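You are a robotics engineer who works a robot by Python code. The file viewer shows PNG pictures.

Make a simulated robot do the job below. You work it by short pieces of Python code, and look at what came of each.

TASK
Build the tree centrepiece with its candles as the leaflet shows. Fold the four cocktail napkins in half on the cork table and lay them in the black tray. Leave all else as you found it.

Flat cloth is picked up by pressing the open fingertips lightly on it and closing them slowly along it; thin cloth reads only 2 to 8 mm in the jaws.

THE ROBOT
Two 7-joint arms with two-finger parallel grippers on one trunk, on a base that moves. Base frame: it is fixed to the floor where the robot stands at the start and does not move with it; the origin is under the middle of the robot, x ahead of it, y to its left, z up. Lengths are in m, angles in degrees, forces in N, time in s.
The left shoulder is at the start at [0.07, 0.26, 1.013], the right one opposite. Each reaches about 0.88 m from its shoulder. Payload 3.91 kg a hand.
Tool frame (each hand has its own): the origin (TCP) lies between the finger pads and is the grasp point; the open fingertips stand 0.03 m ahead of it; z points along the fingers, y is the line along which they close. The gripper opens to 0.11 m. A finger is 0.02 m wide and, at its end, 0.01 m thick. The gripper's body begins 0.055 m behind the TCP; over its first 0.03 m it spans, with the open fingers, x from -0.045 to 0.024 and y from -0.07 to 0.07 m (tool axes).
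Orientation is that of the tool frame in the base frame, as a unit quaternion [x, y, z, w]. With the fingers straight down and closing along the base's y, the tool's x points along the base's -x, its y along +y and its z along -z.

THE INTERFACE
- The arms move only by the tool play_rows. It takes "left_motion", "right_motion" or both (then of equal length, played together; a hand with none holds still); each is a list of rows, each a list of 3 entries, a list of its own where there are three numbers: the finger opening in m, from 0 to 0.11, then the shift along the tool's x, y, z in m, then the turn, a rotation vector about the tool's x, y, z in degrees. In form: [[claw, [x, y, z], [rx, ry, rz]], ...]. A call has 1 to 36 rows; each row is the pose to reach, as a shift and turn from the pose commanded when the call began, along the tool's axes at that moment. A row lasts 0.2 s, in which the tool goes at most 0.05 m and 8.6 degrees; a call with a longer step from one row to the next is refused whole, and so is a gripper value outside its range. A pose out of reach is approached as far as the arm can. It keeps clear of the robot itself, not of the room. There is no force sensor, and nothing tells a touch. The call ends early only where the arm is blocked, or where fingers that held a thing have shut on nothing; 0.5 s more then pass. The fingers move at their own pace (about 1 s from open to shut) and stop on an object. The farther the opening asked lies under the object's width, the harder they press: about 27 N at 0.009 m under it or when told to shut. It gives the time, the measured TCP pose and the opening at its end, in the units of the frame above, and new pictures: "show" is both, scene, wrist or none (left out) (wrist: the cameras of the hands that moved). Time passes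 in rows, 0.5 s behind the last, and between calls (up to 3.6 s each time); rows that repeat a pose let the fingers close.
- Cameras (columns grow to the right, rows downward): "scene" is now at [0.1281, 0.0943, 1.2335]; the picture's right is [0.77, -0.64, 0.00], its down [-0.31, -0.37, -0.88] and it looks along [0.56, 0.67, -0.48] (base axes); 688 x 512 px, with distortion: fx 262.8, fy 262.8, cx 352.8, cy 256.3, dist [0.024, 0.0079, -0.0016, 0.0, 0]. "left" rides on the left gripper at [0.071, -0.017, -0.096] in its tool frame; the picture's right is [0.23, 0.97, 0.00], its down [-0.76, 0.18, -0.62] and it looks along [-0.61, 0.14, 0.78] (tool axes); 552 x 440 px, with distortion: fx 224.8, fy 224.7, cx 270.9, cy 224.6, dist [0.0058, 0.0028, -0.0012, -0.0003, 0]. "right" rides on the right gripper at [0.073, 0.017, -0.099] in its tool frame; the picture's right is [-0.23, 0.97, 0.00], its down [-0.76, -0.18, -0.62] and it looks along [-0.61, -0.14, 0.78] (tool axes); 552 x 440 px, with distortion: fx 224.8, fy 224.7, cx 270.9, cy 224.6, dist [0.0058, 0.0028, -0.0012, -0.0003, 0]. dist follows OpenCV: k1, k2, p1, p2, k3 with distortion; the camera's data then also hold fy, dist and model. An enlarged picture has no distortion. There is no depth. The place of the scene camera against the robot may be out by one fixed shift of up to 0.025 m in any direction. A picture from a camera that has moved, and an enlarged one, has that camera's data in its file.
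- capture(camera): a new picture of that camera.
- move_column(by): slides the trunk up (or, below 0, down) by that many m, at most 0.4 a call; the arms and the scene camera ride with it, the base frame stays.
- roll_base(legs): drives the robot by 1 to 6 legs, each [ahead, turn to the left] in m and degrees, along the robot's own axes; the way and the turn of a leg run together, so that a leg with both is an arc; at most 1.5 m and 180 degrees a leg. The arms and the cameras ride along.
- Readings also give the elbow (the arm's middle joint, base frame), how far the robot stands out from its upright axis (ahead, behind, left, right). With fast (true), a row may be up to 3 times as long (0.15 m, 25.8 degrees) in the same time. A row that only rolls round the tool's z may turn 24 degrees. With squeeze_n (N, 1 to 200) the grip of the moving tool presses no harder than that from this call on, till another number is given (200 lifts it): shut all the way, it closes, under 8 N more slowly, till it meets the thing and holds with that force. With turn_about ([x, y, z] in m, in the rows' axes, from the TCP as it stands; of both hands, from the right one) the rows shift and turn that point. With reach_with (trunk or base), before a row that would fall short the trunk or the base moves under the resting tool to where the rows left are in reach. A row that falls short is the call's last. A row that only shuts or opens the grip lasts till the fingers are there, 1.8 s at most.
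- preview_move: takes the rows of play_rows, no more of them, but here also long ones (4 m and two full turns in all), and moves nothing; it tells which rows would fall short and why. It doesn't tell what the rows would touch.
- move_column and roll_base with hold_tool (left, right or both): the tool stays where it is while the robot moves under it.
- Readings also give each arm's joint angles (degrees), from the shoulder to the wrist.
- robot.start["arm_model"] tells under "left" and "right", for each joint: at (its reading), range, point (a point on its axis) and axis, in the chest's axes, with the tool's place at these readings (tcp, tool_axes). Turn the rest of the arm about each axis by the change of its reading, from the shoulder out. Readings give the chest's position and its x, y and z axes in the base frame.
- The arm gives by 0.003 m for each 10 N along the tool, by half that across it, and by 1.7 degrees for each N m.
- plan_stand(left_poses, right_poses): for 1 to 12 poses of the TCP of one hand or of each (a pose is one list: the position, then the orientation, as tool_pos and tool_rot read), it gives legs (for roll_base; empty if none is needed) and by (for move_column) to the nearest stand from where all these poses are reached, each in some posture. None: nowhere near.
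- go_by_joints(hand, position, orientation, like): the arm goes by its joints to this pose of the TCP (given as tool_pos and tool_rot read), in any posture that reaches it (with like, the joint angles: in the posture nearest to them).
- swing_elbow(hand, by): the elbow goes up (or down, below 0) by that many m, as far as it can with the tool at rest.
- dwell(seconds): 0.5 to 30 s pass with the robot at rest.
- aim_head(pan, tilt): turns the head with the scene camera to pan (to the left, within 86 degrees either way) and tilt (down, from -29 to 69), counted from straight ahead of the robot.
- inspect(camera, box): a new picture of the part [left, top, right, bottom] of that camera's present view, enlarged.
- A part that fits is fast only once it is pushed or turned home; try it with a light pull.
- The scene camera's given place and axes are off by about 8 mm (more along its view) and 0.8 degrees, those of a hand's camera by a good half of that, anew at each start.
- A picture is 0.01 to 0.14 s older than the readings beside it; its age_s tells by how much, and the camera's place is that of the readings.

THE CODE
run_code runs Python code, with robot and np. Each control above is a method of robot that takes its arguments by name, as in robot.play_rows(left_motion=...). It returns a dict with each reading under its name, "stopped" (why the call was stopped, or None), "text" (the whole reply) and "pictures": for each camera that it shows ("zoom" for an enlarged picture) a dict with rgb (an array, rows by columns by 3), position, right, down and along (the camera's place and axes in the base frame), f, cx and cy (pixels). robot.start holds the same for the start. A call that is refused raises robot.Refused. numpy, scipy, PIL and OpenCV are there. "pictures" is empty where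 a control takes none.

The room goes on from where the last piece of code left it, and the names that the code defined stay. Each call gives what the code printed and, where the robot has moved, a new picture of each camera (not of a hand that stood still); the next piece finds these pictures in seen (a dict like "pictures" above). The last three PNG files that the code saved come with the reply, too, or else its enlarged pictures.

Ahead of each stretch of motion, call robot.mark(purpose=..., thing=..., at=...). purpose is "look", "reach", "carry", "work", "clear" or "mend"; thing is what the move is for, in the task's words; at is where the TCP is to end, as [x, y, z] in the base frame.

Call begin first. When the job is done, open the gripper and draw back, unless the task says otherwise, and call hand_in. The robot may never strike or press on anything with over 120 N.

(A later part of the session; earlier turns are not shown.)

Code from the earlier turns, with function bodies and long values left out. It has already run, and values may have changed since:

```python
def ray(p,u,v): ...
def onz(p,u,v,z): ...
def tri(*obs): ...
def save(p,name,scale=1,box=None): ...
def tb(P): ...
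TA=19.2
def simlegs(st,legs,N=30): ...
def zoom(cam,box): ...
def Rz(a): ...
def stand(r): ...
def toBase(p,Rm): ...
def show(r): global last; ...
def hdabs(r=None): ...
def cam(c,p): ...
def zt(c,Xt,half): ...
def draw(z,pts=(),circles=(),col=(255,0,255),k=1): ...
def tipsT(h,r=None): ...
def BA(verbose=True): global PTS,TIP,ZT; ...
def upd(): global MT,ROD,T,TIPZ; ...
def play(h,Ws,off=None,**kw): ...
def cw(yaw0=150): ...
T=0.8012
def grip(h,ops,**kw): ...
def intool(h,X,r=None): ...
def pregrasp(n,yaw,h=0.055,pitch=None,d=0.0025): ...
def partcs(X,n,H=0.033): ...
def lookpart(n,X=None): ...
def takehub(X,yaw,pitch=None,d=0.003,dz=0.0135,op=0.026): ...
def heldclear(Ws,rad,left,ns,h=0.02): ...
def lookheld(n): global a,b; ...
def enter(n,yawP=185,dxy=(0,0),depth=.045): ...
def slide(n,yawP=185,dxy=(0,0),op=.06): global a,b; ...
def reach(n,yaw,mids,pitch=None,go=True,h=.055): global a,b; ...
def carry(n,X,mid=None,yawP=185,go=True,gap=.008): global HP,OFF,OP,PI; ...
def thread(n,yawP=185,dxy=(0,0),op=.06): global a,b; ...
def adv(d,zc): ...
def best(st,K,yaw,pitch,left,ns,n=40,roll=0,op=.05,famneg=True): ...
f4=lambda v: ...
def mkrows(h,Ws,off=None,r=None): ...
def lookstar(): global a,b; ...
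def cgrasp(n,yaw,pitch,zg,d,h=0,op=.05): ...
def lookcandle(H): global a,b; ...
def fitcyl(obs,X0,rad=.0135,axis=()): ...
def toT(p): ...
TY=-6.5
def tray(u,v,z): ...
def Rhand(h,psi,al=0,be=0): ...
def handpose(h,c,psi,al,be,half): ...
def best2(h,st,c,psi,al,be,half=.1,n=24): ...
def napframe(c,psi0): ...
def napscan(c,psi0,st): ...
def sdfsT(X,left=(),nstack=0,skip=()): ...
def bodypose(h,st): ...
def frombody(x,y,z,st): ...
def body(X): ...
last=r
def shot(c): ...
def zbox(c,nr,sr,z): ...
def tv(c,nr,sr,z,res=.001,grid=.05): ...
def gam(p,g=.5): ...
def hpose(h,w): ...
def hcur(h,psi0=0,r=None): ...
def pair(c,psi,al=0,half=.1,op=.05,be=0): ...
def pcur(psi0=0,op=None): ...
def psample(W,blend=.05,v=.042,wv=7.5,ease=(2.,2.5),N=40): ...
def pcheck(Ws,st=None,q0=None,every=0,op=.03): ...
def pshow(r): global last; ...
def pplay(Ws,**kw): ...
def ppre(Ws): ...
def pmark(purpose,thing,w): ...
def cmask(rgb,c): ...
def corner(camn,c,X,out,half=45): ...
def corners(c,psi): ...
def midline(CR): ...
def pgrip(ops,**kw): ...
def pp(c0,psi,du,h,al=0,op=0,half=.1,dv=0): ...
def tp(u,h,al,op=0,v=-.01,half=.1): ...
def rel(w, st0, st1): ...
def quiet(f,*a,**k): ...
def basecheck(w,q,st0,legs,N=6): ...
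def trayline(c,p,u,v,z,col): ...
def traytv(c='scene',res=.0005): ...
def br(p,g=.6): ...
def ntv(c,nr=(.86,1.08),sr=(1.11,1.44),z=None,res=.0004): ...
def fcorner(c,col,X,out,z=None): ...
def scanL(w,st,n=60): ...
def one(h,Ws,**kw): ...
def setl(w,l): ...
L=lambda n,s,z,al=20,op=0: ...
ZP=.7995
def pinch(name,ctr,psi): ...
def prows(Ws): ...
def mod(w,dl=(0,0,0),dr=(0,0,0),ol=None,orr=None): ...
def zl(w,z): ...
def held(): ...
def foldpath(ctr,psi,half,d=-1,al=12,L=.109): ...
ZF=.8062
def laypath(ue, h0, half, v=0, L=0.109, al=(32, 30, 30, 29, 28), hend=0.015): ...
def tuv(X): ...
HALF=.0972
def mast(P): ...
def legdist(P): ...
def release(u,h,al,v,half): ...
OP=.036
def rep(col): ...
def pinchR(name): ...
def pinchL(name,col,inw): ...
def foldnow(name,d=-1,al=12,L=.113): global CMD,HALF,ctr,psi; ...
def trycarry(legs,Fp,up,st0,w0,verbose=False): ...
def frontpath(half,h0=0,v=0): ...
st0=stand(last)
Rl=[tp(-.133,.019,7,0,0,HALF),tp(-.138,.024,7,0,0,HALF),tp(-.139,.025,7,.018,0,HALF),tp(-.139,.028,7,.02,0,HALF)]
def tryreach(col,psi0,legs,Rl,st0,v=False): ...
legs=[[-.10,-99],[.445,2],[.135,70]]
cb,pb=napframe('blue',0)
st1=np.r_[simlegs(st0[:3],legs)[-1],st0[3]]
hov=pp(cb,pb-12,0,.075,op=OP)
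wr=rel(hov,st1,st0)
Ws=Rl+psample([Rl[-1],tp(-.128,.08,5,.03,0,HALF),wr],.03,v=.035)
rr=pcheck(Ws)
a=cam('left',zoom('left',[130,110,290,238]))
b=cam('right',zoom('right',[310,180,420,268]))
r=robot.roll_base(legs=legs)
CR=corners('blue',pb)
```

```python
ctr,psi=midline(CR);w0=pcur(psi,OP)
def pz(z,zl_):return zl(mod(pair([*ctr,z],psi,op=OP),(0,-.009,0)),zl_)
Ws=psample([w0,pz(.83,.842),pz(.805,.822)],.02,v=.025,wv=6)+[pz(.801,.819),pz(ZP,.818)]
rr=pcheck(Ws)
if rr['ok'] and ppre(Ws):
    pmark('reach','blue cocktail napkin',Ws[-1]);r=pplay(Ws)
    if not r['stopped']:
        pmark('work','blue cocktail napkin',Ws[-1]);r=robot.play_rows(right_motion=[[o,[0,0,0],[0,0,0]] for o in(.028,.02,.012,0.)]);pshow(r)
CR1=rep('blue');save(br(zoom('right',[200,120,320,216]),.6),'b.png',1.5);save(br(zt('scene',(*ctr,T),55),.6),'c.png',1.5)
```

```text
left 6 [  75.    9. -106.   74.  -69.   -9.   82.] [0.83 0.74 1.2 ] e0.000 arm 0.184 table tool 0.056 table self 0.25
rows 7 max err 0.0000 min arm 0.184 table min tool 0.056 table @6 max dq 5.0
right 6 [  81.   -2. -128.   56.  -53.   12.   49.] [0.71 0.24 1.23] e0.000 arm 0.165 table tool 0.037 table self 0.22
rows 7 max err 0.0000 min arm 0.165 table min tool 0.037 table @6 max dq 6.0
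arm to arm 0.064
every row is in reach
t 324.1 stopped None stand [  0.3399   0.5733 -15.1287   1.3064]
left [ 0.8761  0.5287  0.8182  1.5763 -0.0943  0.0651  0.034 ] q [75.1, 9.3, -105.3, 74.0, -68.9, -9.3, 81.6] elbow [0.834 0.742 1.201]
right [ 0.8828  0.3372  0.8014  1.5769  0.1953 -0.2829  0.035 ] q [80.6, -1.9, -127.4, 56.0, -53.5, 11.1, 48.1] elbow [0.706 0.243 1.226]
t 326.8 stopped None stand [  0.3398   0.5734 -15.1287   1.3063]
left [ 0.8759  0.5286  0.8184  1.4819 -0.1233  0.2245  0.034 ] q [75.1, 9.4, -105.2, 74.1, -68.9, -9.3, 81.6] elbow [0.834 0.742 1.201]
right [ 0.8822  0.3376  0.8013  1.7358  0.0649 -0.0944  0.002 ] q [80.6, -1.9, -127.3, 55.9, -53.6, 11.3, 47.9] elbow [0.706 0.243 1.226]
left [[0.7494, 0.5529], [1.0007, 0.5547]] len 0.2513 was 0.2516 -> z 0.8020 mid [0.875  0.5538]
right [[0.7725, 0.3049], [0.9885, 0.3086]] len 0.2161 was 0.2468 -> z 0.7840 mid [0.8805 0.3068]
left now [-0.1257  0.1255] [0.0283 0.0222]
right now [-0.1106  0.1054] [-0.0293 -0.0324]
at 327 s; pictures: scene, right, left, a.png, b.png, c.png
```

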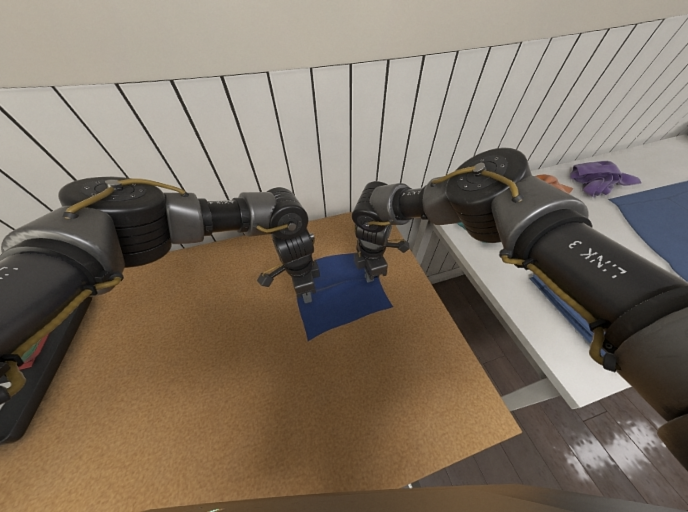

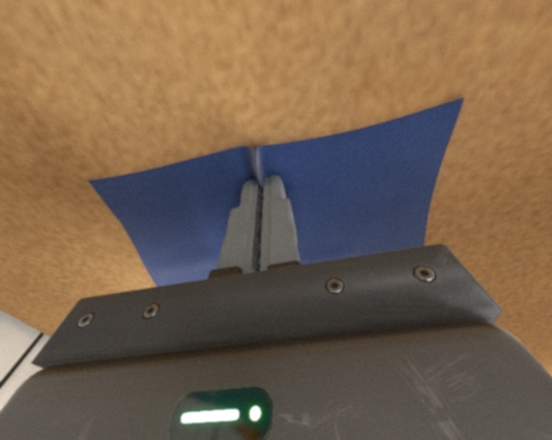

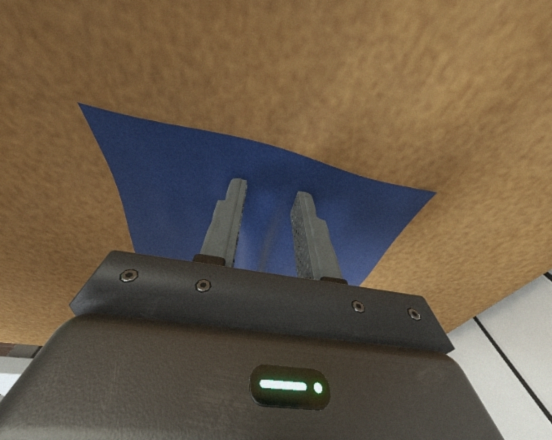

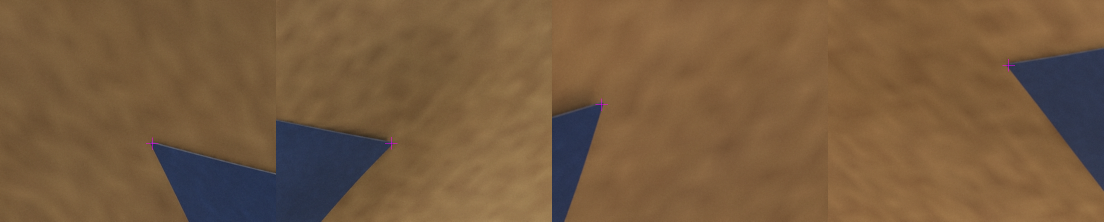

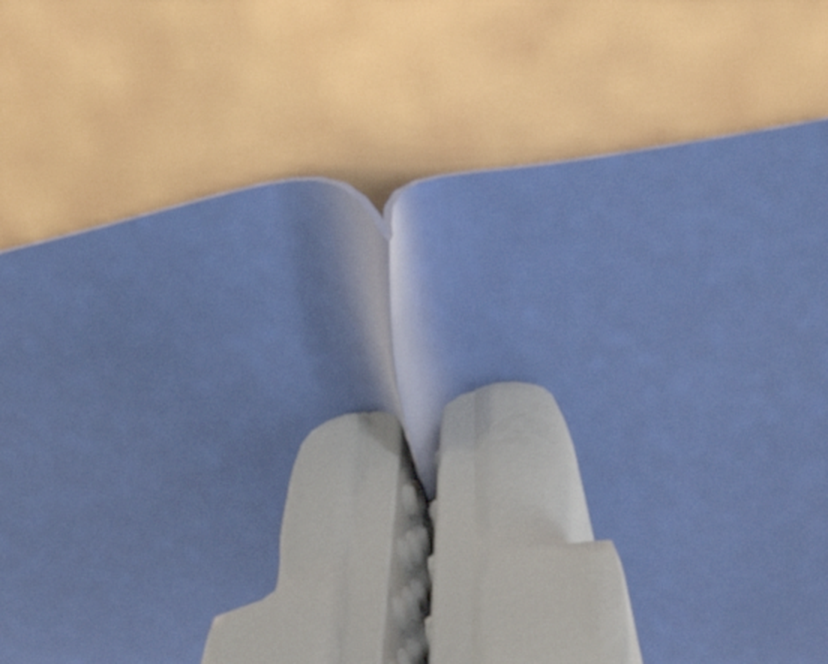

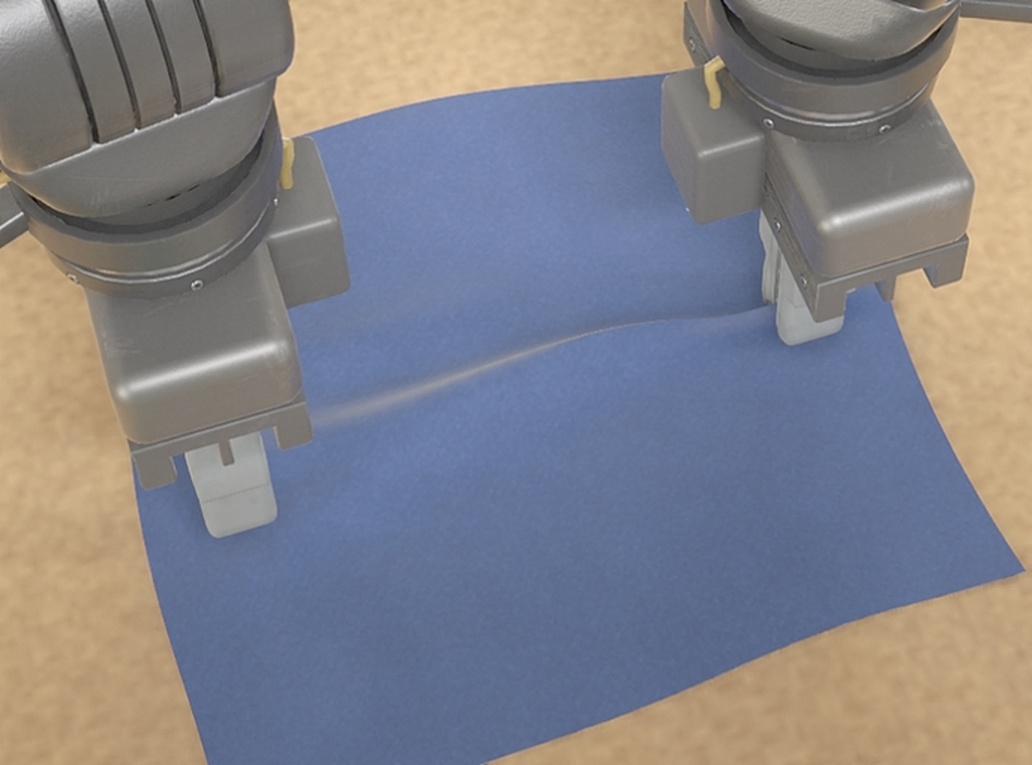

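```python
w=pcur(psi,0);w[6]=OP;CMD=w.copy();CMD[9]=ZP;wq=mod(w,(-.001,-.003,0));wq[3:6]=psi,0,0
def zz(w,a,b):w=w.copy();w[2]=a;w[9]=b;return w
Ws=[zz(w*.5+wq*.5,.817,.807),zz(wq,.814,.817),zz(wq,.809,.822),zz(wq,.804,.823),zz(wq,.801,.823),zz(wq,ZP,.823)]
robot.mark(purpose='work',thing='blue cocktail napkin',at=toBase(*hpose('left',Ws[-1][:7]))[0].tolist());r=pplay(Ws);CMD=None
if not r['stopped']:r=robot.play_rows(left_motion=[[o,[0,0,0],[0,0,0]] for o in(.028,.02,.012,0.)]);pshow(r)
CR2=rep('blue');save(br(zoom('left',[205,110,345,222]),.6),'b.png',1.5);save(br(zt('scene',(*ctr,T),55),.6),'c.png',1.5)
```

```text
t 328.2 stopped None stand [  0.34     0.5733 -15.1287   1.3064]
left [ 0.8757  0.5252  0.8015  2.1482  0.2192 -0.2884  0.0338] q [73.5, 7.9, -106.0, 70.9, -67.7, -9.9, 80.6] elbow [0.829 0.733 1.19 ]
right [ 0.8823  0.3377  0.8232  1.7358  0.0649 -0.0944  0.002 ] q [83.1, -0.6, -125.6, 59.8, -55.4, 10.7, 49.1] elbow [0.707 0.234 1.243]
t 330.0 stopped None stand [  0.3398   0.573  -15.1287   1.3063]
left [ 0.8753  0.5249  0.8014  1.895   0.0944 -0.0648  0.002 ] q [73.4, 8.0, -105.9, 71.0, -67.6, -9.8, 80.4] elbow [0.83  0.734 1.19 ]
right [ 0.8821  0.3377  0.8231  1.7358  0.0649 -0.0944  0.002 ] q [83.1, -0.6, -125.6, 59.8, -55.4, 10.7, 49.1] elbow [0.707 0.234 1.243]
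left [[0.7571, 0.5526], [0.9826, 0.5577]] len 0.2255 was 0.2516 -> z 0.7866 mid [0.8699 0.5552]
right [[0.7759, 0.3038], [0.9842, 0.3097]] len 0.2083 was 0.2468 -> z 0.7745 mid [0.8801 0.3068]
left now [-0.1173  0.1082] [0.0315 0.0295]
right now [-0.1071  0.1012] [-0.0305 -0.0312]
at 330 s; pictures: scene, right, left, a.png, b.png, c.png
```

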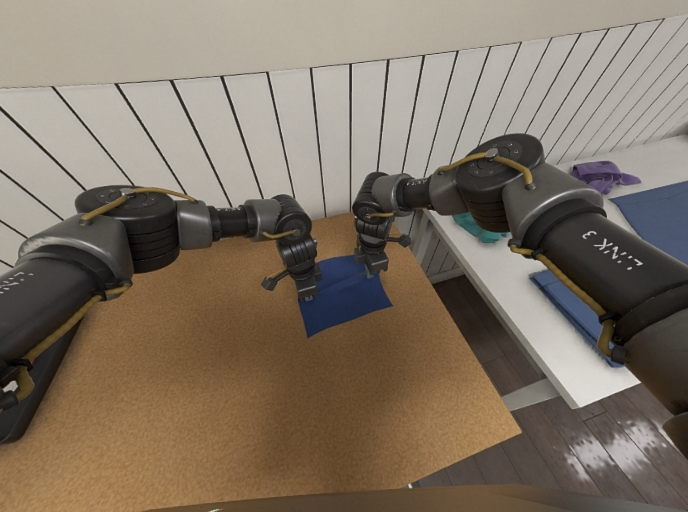

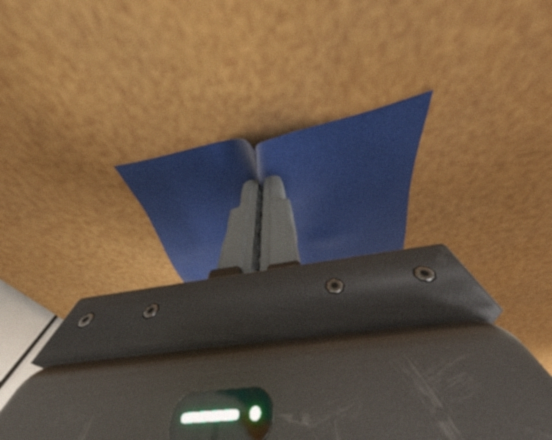

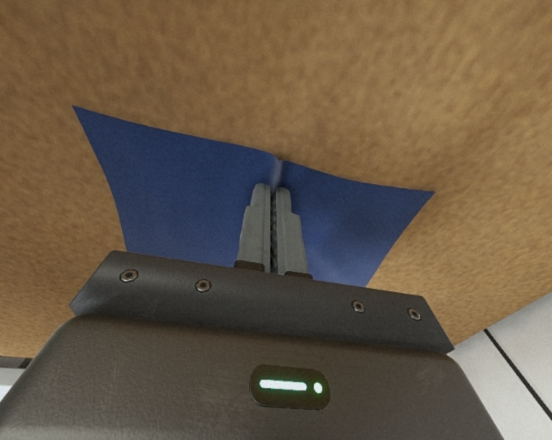

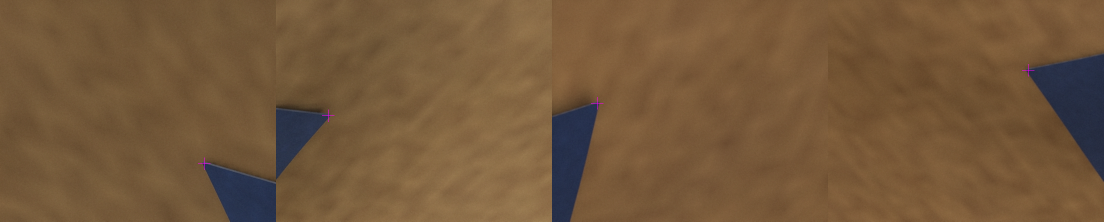

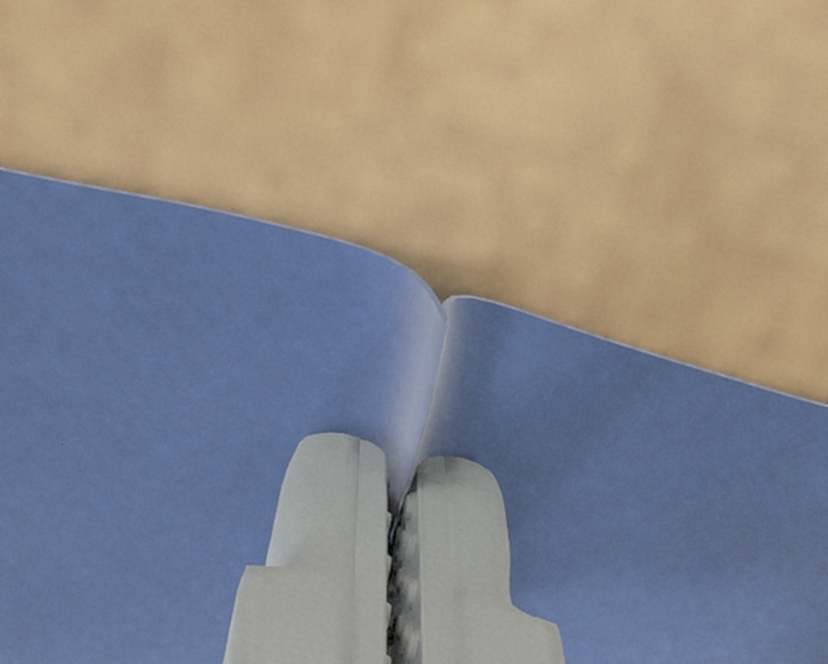

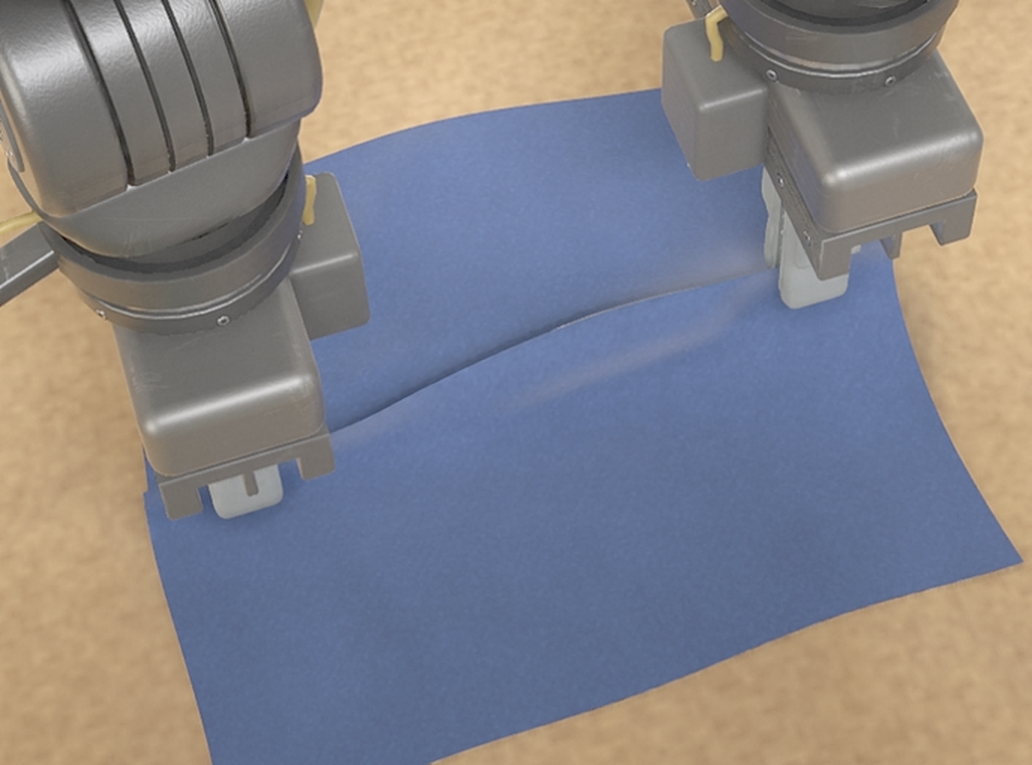

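```python
foldnow('blue cocktail napkin',L=.118)
save(br(zoom('left',[230,100,450,276]),.7),'b.png',1.5);save(br(zoom('right',[90,100,310,276]),.7),'c.png',1.5)
```

```text
[0.8787 0.4313] 2.0567874994304987 0.09429021489011173
left 17 [  70.    1. -111.  104.  -82.  -35.  125.] [0.81 0.69 1.17] e0.000 arm 0.173 table tool 0.044 table self 0.15
rows 18 max err 0.0000 min arm 0.173 table min tool 0.044 table @17 max dq 4.0
right 17 [  81.   17. -125.  109.  -52.  -31.   70.] [0.67 0.13 1.23] e0.000 arm 0.173 table tool 0.044 table self 0.22
rows 18 max err 0.0000 min arm 0.173 table min tool 0.044 table @17 max dq 6.0
arm to arm 0.057
every row is in reach
t 334.0 stopped None stand [  0.3405   0.5732 -15.1287   1.3061]
left [ 0.7254  0.52    0.8117  2.0257 12.0326  0.1086  0.002 ] q [77.8, -3.5, -122.3, 105.9, -70.3, -29.8, 128.4] elbow [0.815 0.664 1.21 ]
right [ 0.7322  0.331   0.8122  1.9986 11.9979  0.1494  0.002 ] q [82.0, 16.2, -126.5, 108.8, -50.5, -30.3, 70.1] elbow [0.67  0.13  1.237]
at 334 s; pictures: scene, right, left, b.png, c.png
```

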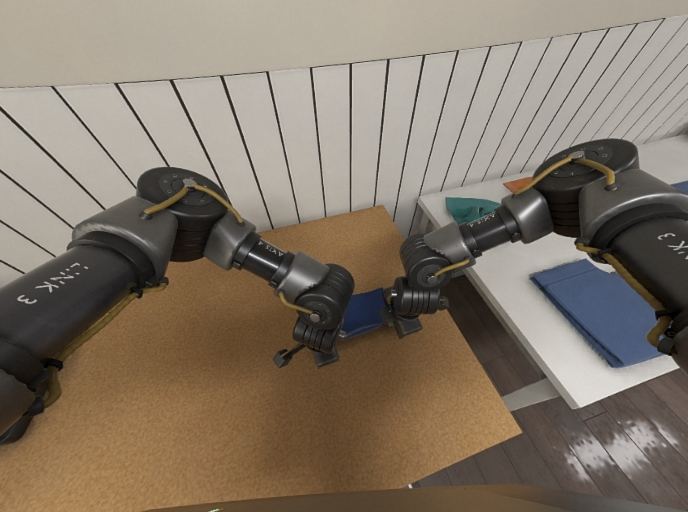

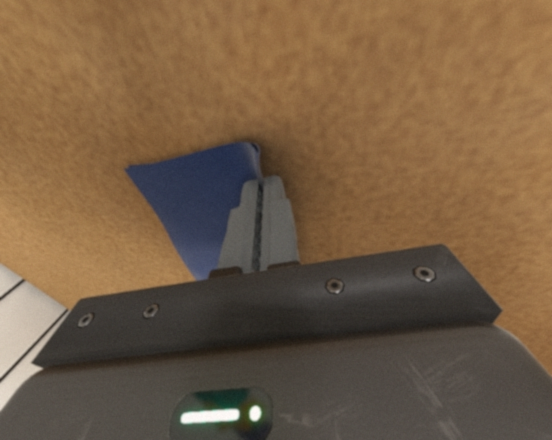

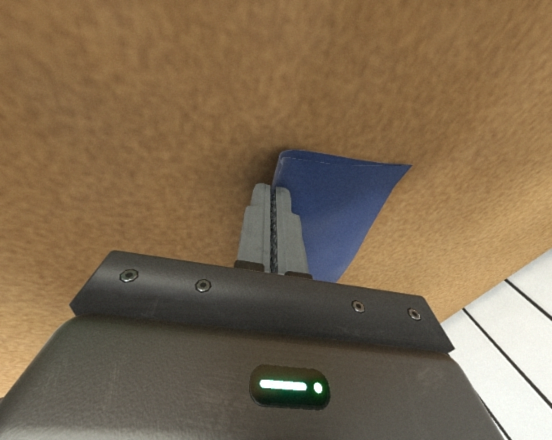

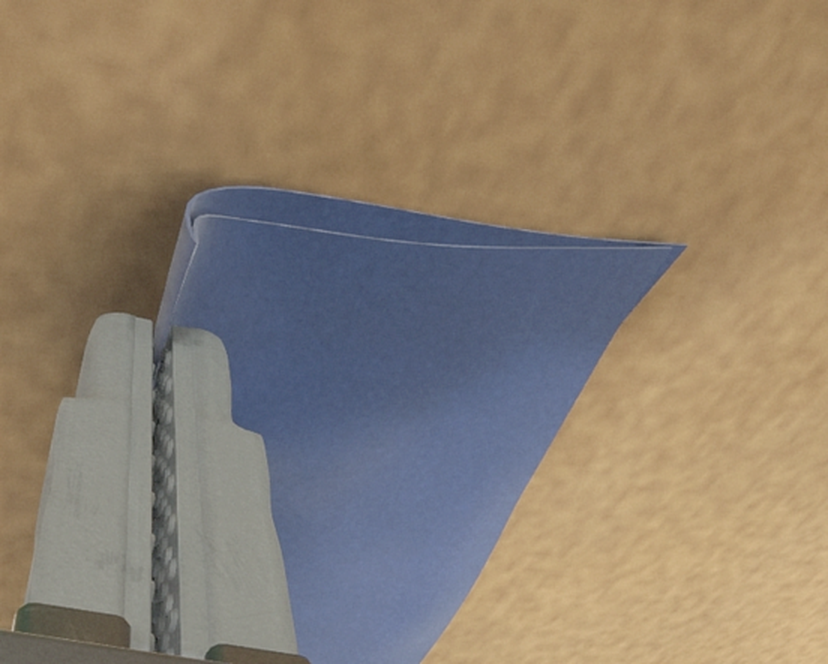

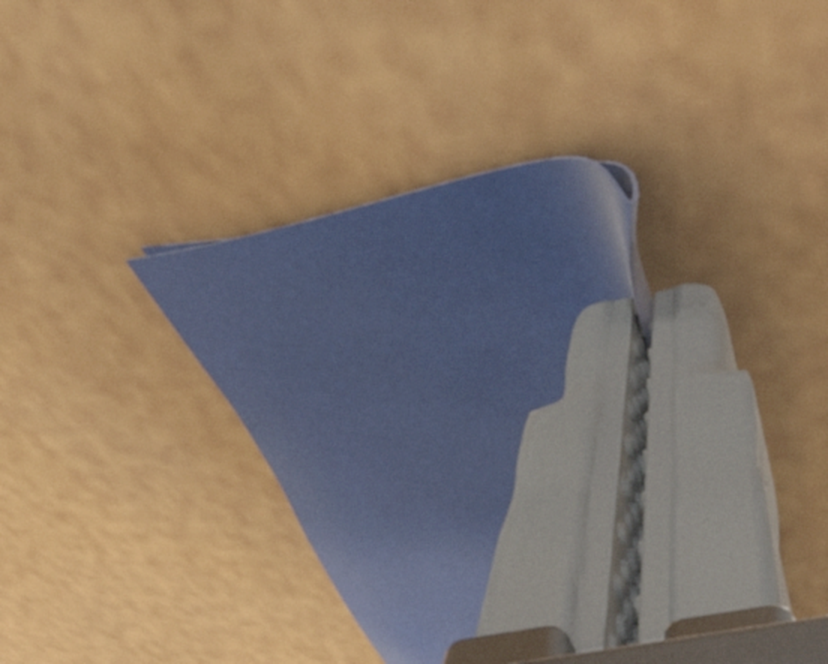

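```python
ps=shot('scene');o,d=ray(ps,414,197);o=tb(o);d=Rz(-TA)@d
for n in(1.12,1.155,1.19):print('white table corner if n=',n,(o+d*(n-o[0])/d[0]).round(3))
for zt_ in(.75,.8,.85):print(zt_,[tb(onz(ps,u,v,zt_))[:2].round(2) for u,v in((575,407),(615,367),(530,277))])
st0=stand(last);w0=pcur(psi,0);up=pp(ctr,psi,-.115,.155,16,0,HALF)
Fp=[tp(u,h,a,0,0,HALF) for u,h,a in((-.012,.20,23),(-.014,.145,22),(-.026,.120,21),(-.066,.083,16),(-.099,.048,11),(-.123,.020,7))]
legs=[[-.135,-70],[-.447,-2],[.097,99]];Ws=trycarry(legs,Fp,up,st0,w0,True);print(rel(Fp[0],np.r_[simlegs(st0[:3],legs)[-1],st0[3]],st0).round(3))
```

```text
white table corner if n= 1.12 [1.12  0.085 0.86 ]
white table corner if n= 1.155 [1.155 0.061 0.827]
white table corner if n= 1.19 [1.19  0.037 0.794]
0.75 [array([ 0.42, -0.01]), array([ 0.47, -0.18]), array([ 0.76, -0.18])]
0.8 [array([0.43, 0.02]), array([ 0.47, -0.13]), array([ 0.74, -0.13])]
0.85 [array([0.43, 0.06]), array([ 0.47, -0.08]), array([ 0.72, -0.08])]
[[-0.135, -70], [-0.447, -2], [0.097, 99]] mast 0.055 base end [ 0.297  1.064 11.871] arm 0.168 right leaf tool 0.126 left wall True True 14
      left 11 [  84.   24. -121.   85.  -51.   -7.   43.] [0.63 1.53 1.25] e0.000 arm 0.081 leaf tool 0.034 tray self 0.30
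      rows 12 max err 0.0000 min arm 0.081 leaf min tool 0.034 tray @11 max dq 2.0
      right 11 [  81.  -13. -120.   70.  -62.   -6.  104.] [0.74 1.   1.23] e0.000 arm 0.060 leaf tool 0.034 tray self 0.19
      rows 12 max err 0.0000 min arm 0.060 leaf min tool 0.034 tray @11 max dq 2.0
      arm to arm 0.073
left 13 [ 100.   25. -115.   87.  -54.   -6.   44.] [0.85 0.84 1.35] e0.000 arm 0.177 wall tool 0.126 wall self 0.30
rows 14 max err 0.0000 min arm 0.177 wall min tool 0.057 table @0 max dq 12.0
right 13 [ 101.  -10. -116.   76.  -72.   -5.  104.] [0.71 0.3  1.36] e0.000 arm 0.281 wall tool 0.219 wall self 0.20
rows 14 max err 0.0000 min arm 0.186 table min tool 0.057 table @0 max dq 7.0
arm to arm 0.051

[  1.032   0.575   1.006 -33.5    23.      0.      0.      0.928   0.418   1.006 -33.5    23.      0.      0.   ]
at 334 s; pictures: none, as the robot has not moved
```

```python
if ppre(Ws):
    pmark('carry','blue cocktail napkin',Fp[-1]);r=pplay(Ws)
    if not r['stopped']:r=robot.roll_base(legs=legs);pshow(r)
zs=zt('scene',tray(-.03,0,.88),75);save(br(zs,.8),'a.png',1.5);pl=shot('left');pr=shot('right')
for c,p,n in(('left',pl,'b.png'),('right',pr,'c.png')):
    q=dict(p);q['rgb']=np.ascontiguousarray(br(p,.65));trayline(c,q,.164,.1785,.827,(255,0,0));save(q,n,1.5)
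w=pcur(TY);print(tuv(w[:3]),tuv(w[7:10]))
```

```text
every row is in reach
t 337.3 stopped None stand [  0.3406   0.5731 -15.1287   1.3054]
left [  1.0324   0.5757   1.0062 -33.175   22.8944  -0.2622   0.002 ] q [101.8, 24.0, -118.3, 87.4, -51.3, -4.8, 46.0] elbow [0.849 0.838 1.364]
right [  0.9279   0.4186   1.0059 -33.2768  22.9292  -0.0454   0.002 ] q [100.9, -9.7, -115.0, 75.5, -72.1, -5.3, 103.9] elbow [0.716 0.297 1.362]
t 347.6 stopped None stand [ 0.2927  1.0669 13.0677  1.3054]
left [ 0.9009  1.3962  1.0064 -4.9716 22.8563 -0.1069  0.002 ] q [101.7, 24.1, -118.0, 87.4, -51.5, -4.8, 46.0] elbow [0.615 1.541 1.364]
right [ 0.8832  1.2082  1.0059 -5.183  22.8585 -0.0144  0.002 ] q [100.8, -9.7, -114.8, 75.5, -72.2, -5.4, 103.9] elbow [0.754 1.    1.362]
[-0.0246  0.1091  0.2002] [-0.0209 -0.0796  0.1997]
at 348 s; pictures: scene, right, left, a.png, b.png, c.png
```

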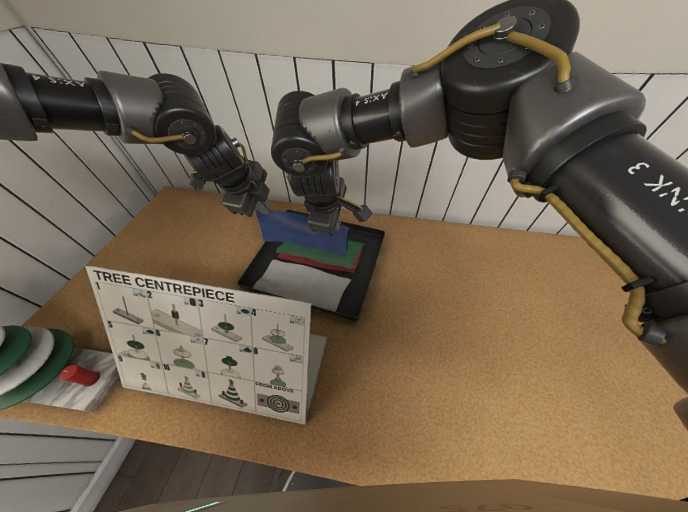

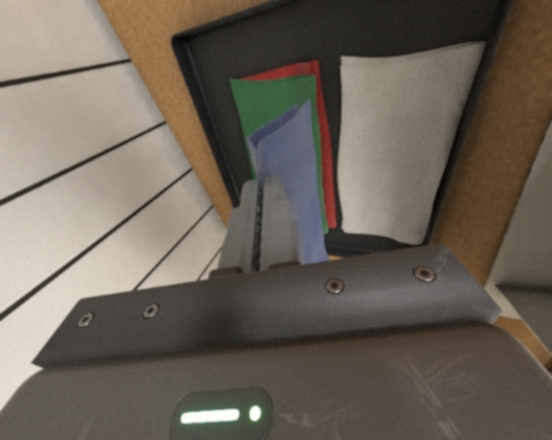

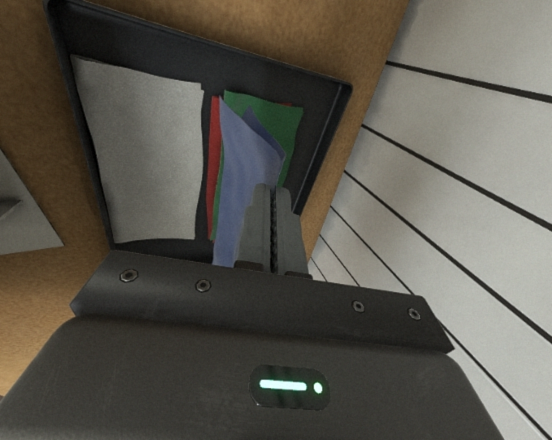

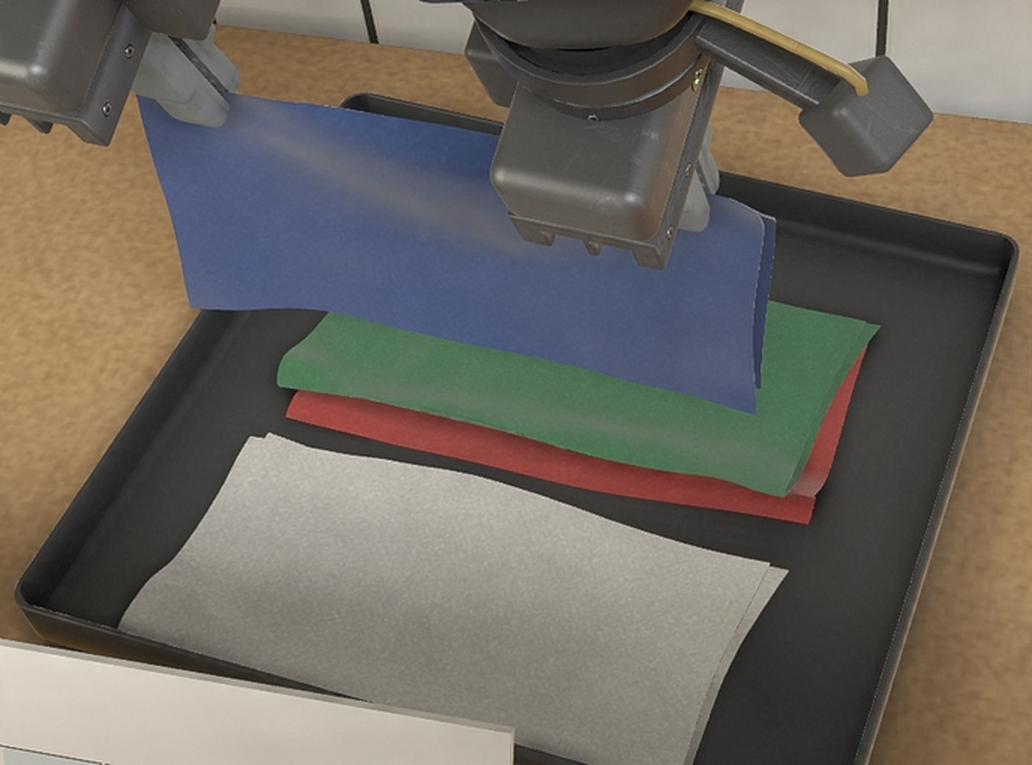

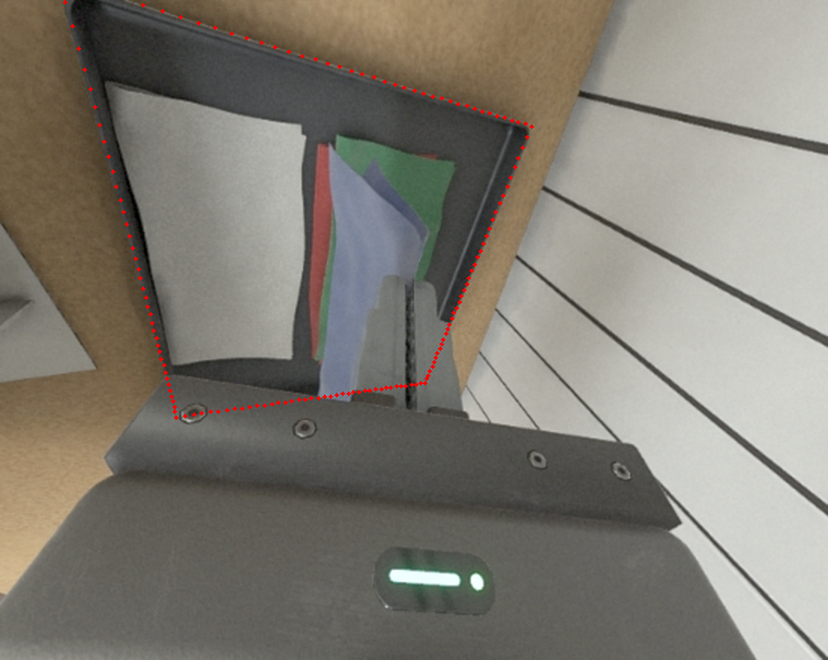

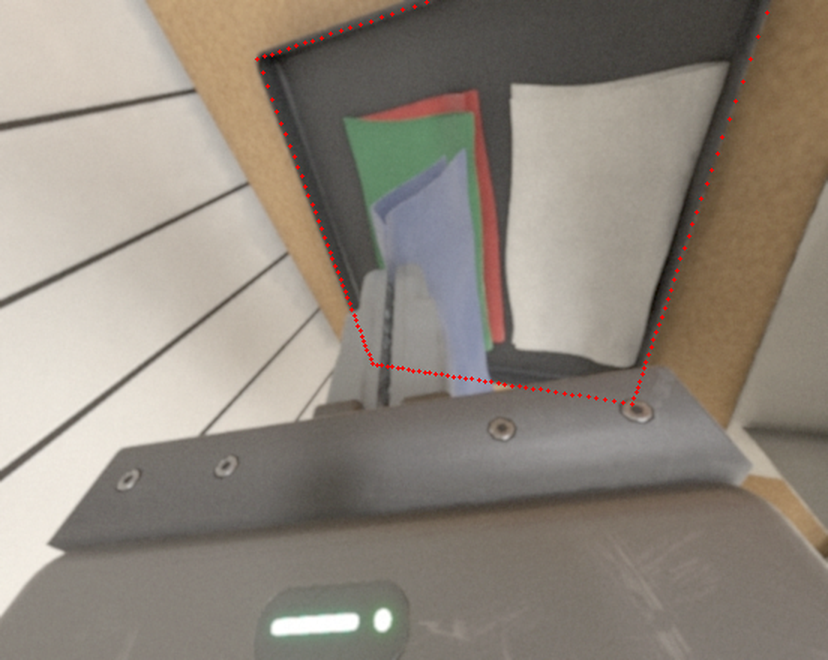

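```python
for a,(p,b) in(((190,305),(pl,(328,143))),((755,412),(pr,(465,148))),((761,388),(pr,(446,156)))):
    X,e=tri((zs,a[0]/1.5,a[1]/1.5),(p,b[0]/1.5,b[1]/1.5));print(tuv(tb(X)).round(4),np.round(e,4))
zl2=cam('left',zoom('left',[195,80,315,176]));save(br(zl2,.6),'a.png',1.5)
for h in(.085,.095,.105):print(h,tuv(tb(onz(pl,375/1.5,160/1.5,ZF+h))).round(3))
```

```text
[-0.0399  0.1431  0.0851] [0.0006 0.0006]
[-0.0231 -0.1045  0.0838] [0.0007 0.0007]
[-0.0105 -0.1023  0.084 ] [0.0001 0.0001]
0.085 [-0.007  0.138  0.085]
0.095 [-0.011  0.14   0.095]
0.105 [-0.015  0.143  0.105]
at 348 s; pictures: a.png
```

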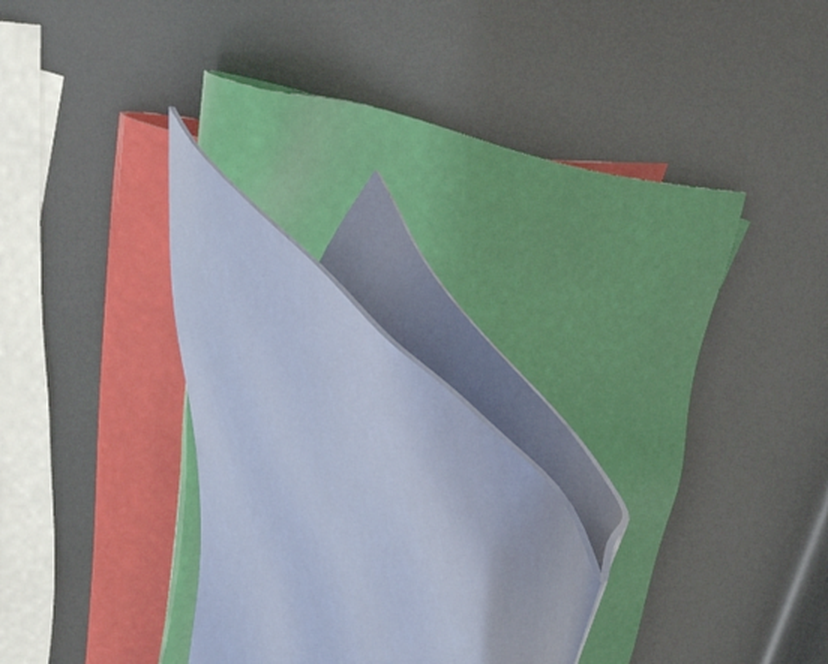

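```python
Fp=[pcur(TY,0)]+[tp(u,h,a,0,0,HALF) for u,h,a in((0,.145,23),(-.004,.123,22),(-.037,.113,20),(-.073,.085,16),(-.103,.05,11),(-.126,.020,7))]
Ws=psample(Fp,.012,v=.02);rr=pcheck(Ws)
for w in Ws:print(tuv((w[:3]+w[7:10])/2).round(3),end=' ')
if rr['ok'] and ppre(Ws):r=pplay(Ws)
save(br(zoom('left',[200,80,460,288]),.7),'b.png',1.5);save(br(zoom('right',[80,80,340,288]),.7),'c.png',1.5)
```

```text
left 13 [  85.   21. -124.   84.  -49.   -5.   44.] [0.63 1.53 1.26] e0.000 arm 0.078 leaf tool 0.034 tray self 0.29
rows 14 max err 0.0000 min arm 0.078 leaf min tool 0.034 tray @13 max dq 3.0
right 13 [  81.  -11. -119.   72.  -63.   -7.  104.] [0.75 1.   1.23] e0.000 arm 0.057 leaf tool 0.034 tray self 0.19
rows 14 max err 0.0000 min arm 0.057 leaf min tool 0.034 tray @13 max dq 2.0
arm to arm 0.071
[-0.02   0.013  0.193] [-0.014  0.009  0.178] [-0.007  0.004  0.161] [-0.001  0.     0.143] [-0.006 -0.     0.125] [-0.024  0.     0.117] [-0.043  0.     0.109] [-0.059 -0.     0.096] [-0.074 -0.     0.083] [-0.087  0.     0.068] [-0.1    0.     0.053] [-0.113 -0.     0.037] [-0.122 -0.     0.026] [-0.126 -0.     0.02 ] every row is in reach
t 350.9 stopped None stand [ 0.293   1.0664 13.0708  1.306 ]
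left [ 0.7991  1.3922  0.8262 -6.6046  6.8767 -0.2203  0.002 ] q [85.3, 21.1, -124.2, 83.6, -49.0, -5.5, 43.8] elbow [0.627 1.526 1.259]
right [ 0.7776  1.2053  0.826  -6.5093  6.9527  0.125   0.002 ] q [80.8, -10.6, -118.8, 71.8, -63.2, -7.3, 104.3] elbow [0.749 1.004 1.233]
at 351 s; pictures: scene, right, left, b.png, c.png
```

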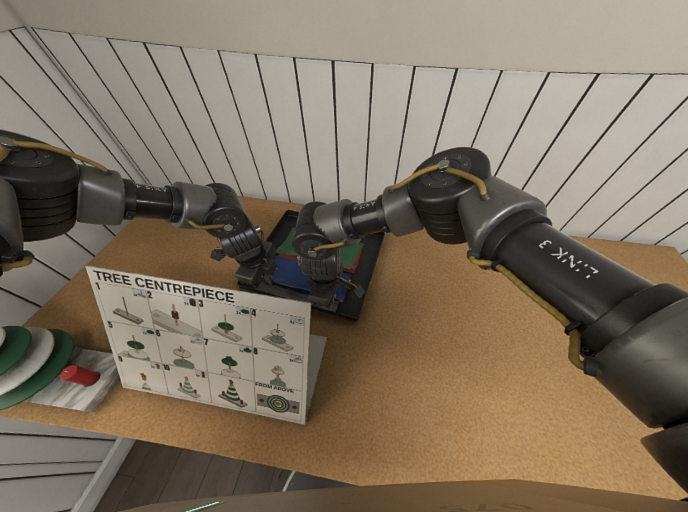

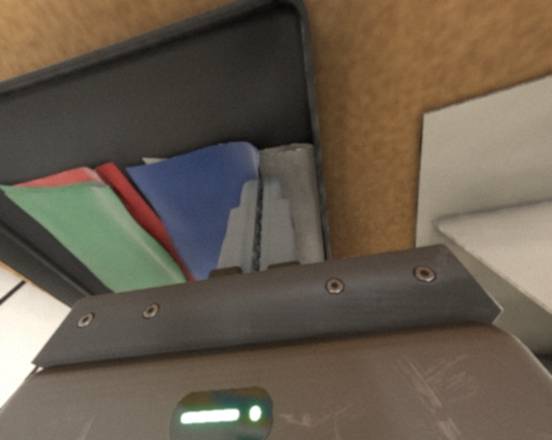

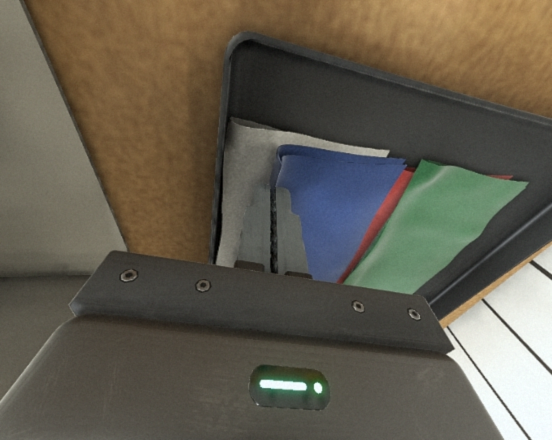

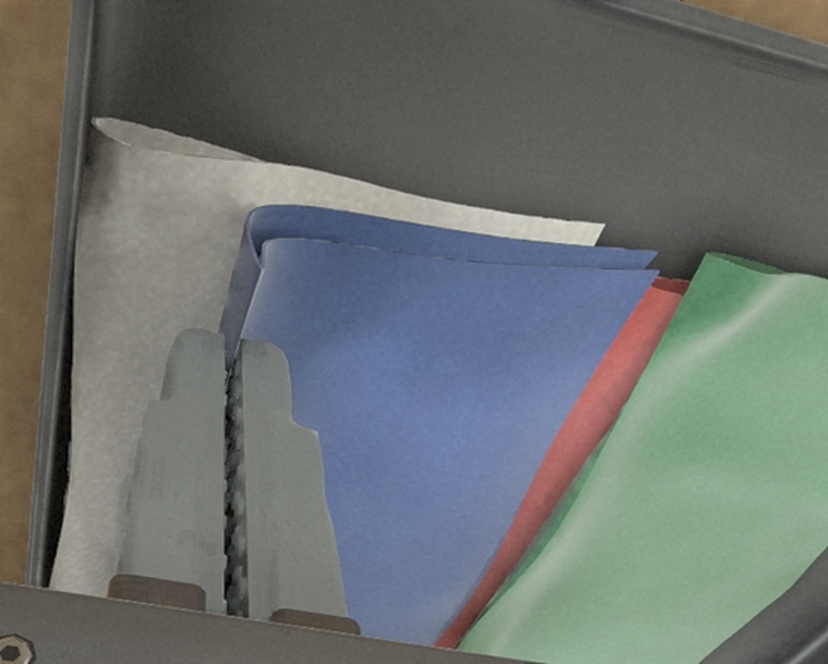

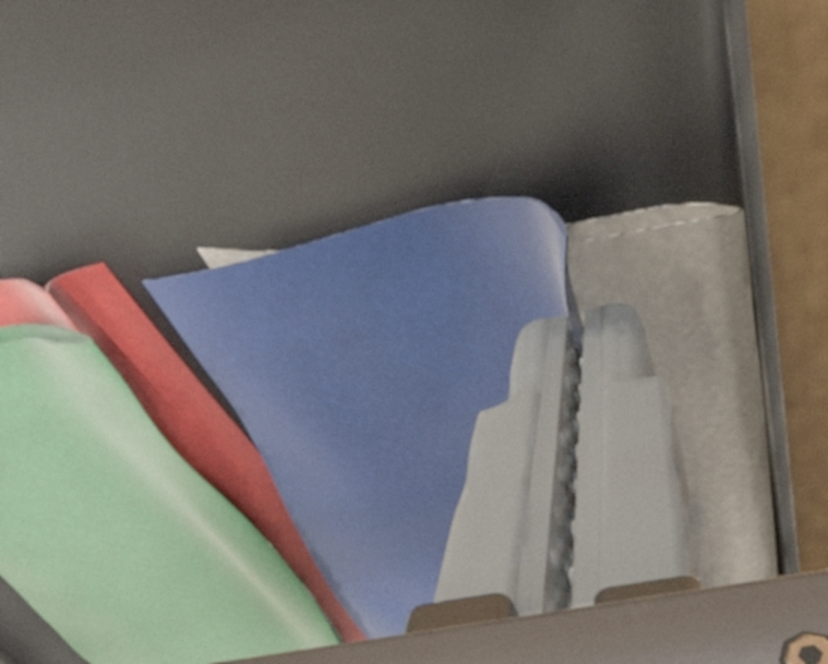

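```python
Rl=[tp(-.128,.021,7,.018,0,HALF),tp(-.129,.024,7,.021,0,HALF)]
wf=np.r_[.78,1.50,1.13,0,25,0,.08,.76,.99,1.10,5,25,0,.08]
Ws=Rl+psample([Rl[-1],tp(-.122,.10,8,.035,0,HALF),tp(-.115,.20,16,.06,0,HALF+.04),wf],.04,v=.04);rr=pcheck(Ws,every=4)
if rr['ok'] and ppre(Ws):
    pmark('clear','blue cocktail napkin',Ws[-1]);r=pplay(Ws)
save(br(zt('scene',tray(0,0,.81),75),.8),'a.png',1.5);save(ntv('scene',(.72,1.11),(1.08,1.49),ZF+.004,.0005),'b.png')
```

```text
left 0 [  85.   22. -124.   84.  -49.   -6.   44.] [0.63 1.53 1.26] e0.000 arm 0.076 leaf tool 0.035 tray self 0.29
4 [  95.   25. -121.   94.  -55.   -4.   48.] [0.61 1.55 1.32] e0.000 arm 0.093 leaf tool 0.085 leaf self 0.30
8 [ 109.   38. -118.  106.  -58.   -4.   49.] [0.55 1.61 1.39] e0.000 arm 0.156 leaf tool 0.085 leaf self 0.32
12 [ 120.   48. -117.  114.  -63.   -3.   51.] [0.48 1.65 1.43] e0.000 arm 0.212 leaf tool 0.124 leaf self 0.33
13 [ 121.   49. -117.  114.  -63.   -2.   51.] [0.48 1.65 1.43] e0.000 arm 0.218 leaf tool 0.129 leaf self 0.33
rows 14 max err 0.0000 min arm 0.075 leaf min tool 0.035 tray @0 max dq 4.0
right 0 [  81.  -11. -119.   72.  -63.   -7.  105.] [0.75 1.   1.23] e0.000 arm 0.055 leaf tool 0.035 tray self 0.19
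4 [  90.   -8. -113.   83.  -71.   -6.  111.] [0.76 0.99 1.3 ] e0.000 arm 0.074 leaf tool 0.067 leaf self 0.21
8 [ 104.    2. -107.  113.  -81.   -8.  126.] [0.78 0.93 1.39] e0.000 arm 0.150 leaf tool 0.068 leaf self 0.20
12 [ 116.   18. -106.  142.  -82.  -10.  132.] [0.77 0.82 1.46] e0.000 arm 0.255 leaf tool 0.180 leaf self 0.16
13 [ 116.   20. -106.  142.  -82.   -9.  129.] [0.77 0.81 1.46] e0.008 arm 0.265 leaf tool 0.190 leaf self 0.17
rows 14 max err 0.0077 min arm 0.054 leaf min tool 0.035 tray @0 max dq 9.0
arm to arm 0.071
at 351 s; pictures: a.png, b.png
```

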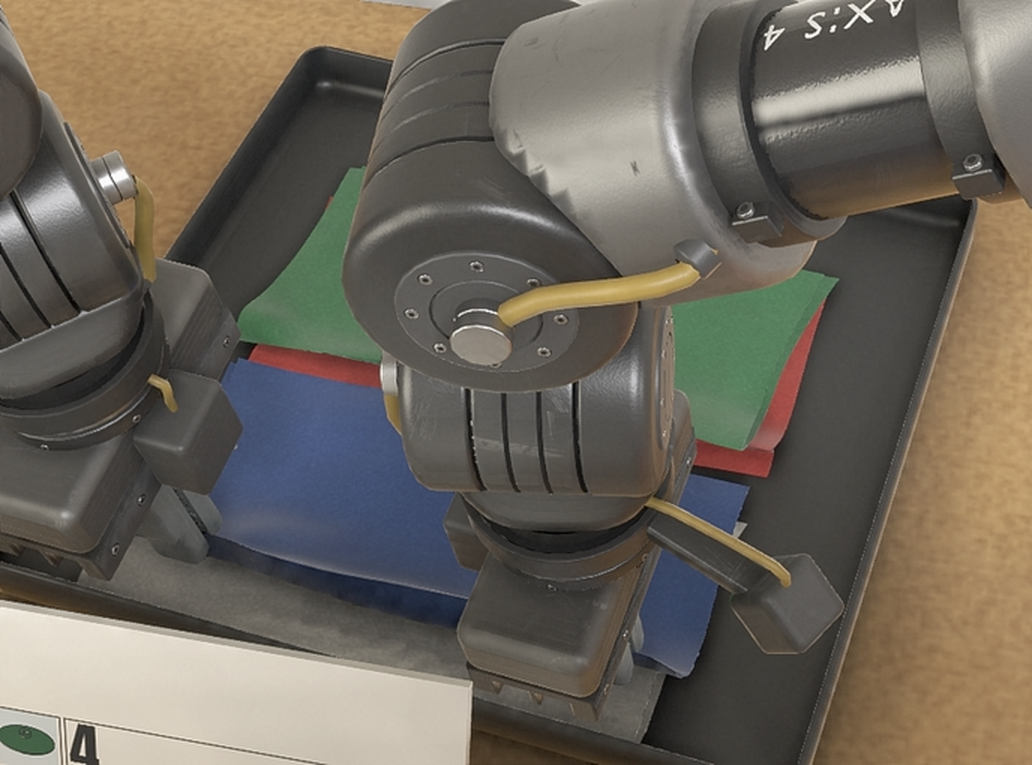

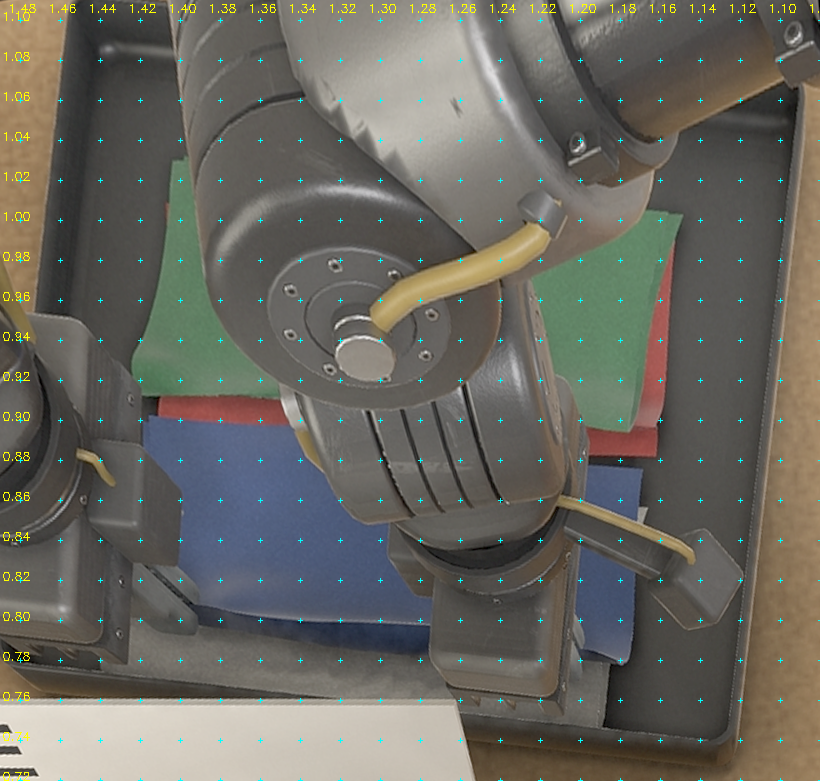

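```python
wf=np.r_[.84,1.50,1.11,0,20,0,.08,.85,1.0,1.06,5,20,0,.08]
Ws=Rl+psample([Rl[-1],tp(-.12,.10,8,.035,0,HALF),tp(-.10,.19,14,.06,0,HALF+.04),wf],.04,v=.04);rr=pcheck(Ws)
if rr['ok'] and ppre(Ws):
    pmark('clear','blue cocktail napkin',Ws[-1]);r=pplay(Ws)
save(br(zt('scene',tray(0,0,.81),75),.8),'a.png',1.5);save(ntv('scene',(.72,1.11),(1.08,1.49),ZF+.004,.0005),'b.png')
```

```text
left 12 [ 116.   39. -118.   96.  -62.    5.   44.] [0.53 1.61 1.43] e0.000 arm 0.231 leaf tool 0.156 leaf self 0.32
rows 13 max err 0.0000 min arm 0.075 leaf min tool 0.035 tray @0 max dq 4.0
right 12 [ 109.   26. -110.  120.  -75.  -11.  100.] [0.78 0.77 1.41] e0.000 arm 0.264 leaf tool 0.206 leaf self 0.27
rows 13 max err 0.0000 min arm 0.054 leaf min tool 0.035 tray @0 max dq 6.0
arm to arm 0.071
every row is in reach
t 354.2 stopped None stand [ 0.2927  1.0666 13.0756  1.306 ]
left [ 0.8382  1.5018  1.1102  0.0907 19.8858  0.1589  0.0788] q [115.2, 39.2, -116.9, 95.9, -62.7, 4.7, 44.0] elbow [0.532 1.613 1.426]
right [ 0.8493  1.0003  1.061   5.0401 20.0241 -0.2215  0.08  ] q [114.6, 23.2, -118.7, 120.2, -67.2, -9.0, 101.8] elbow [0.771 0.783 1.442]
at 354 s; pictures: scene, right, left, a.png, b.png
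```

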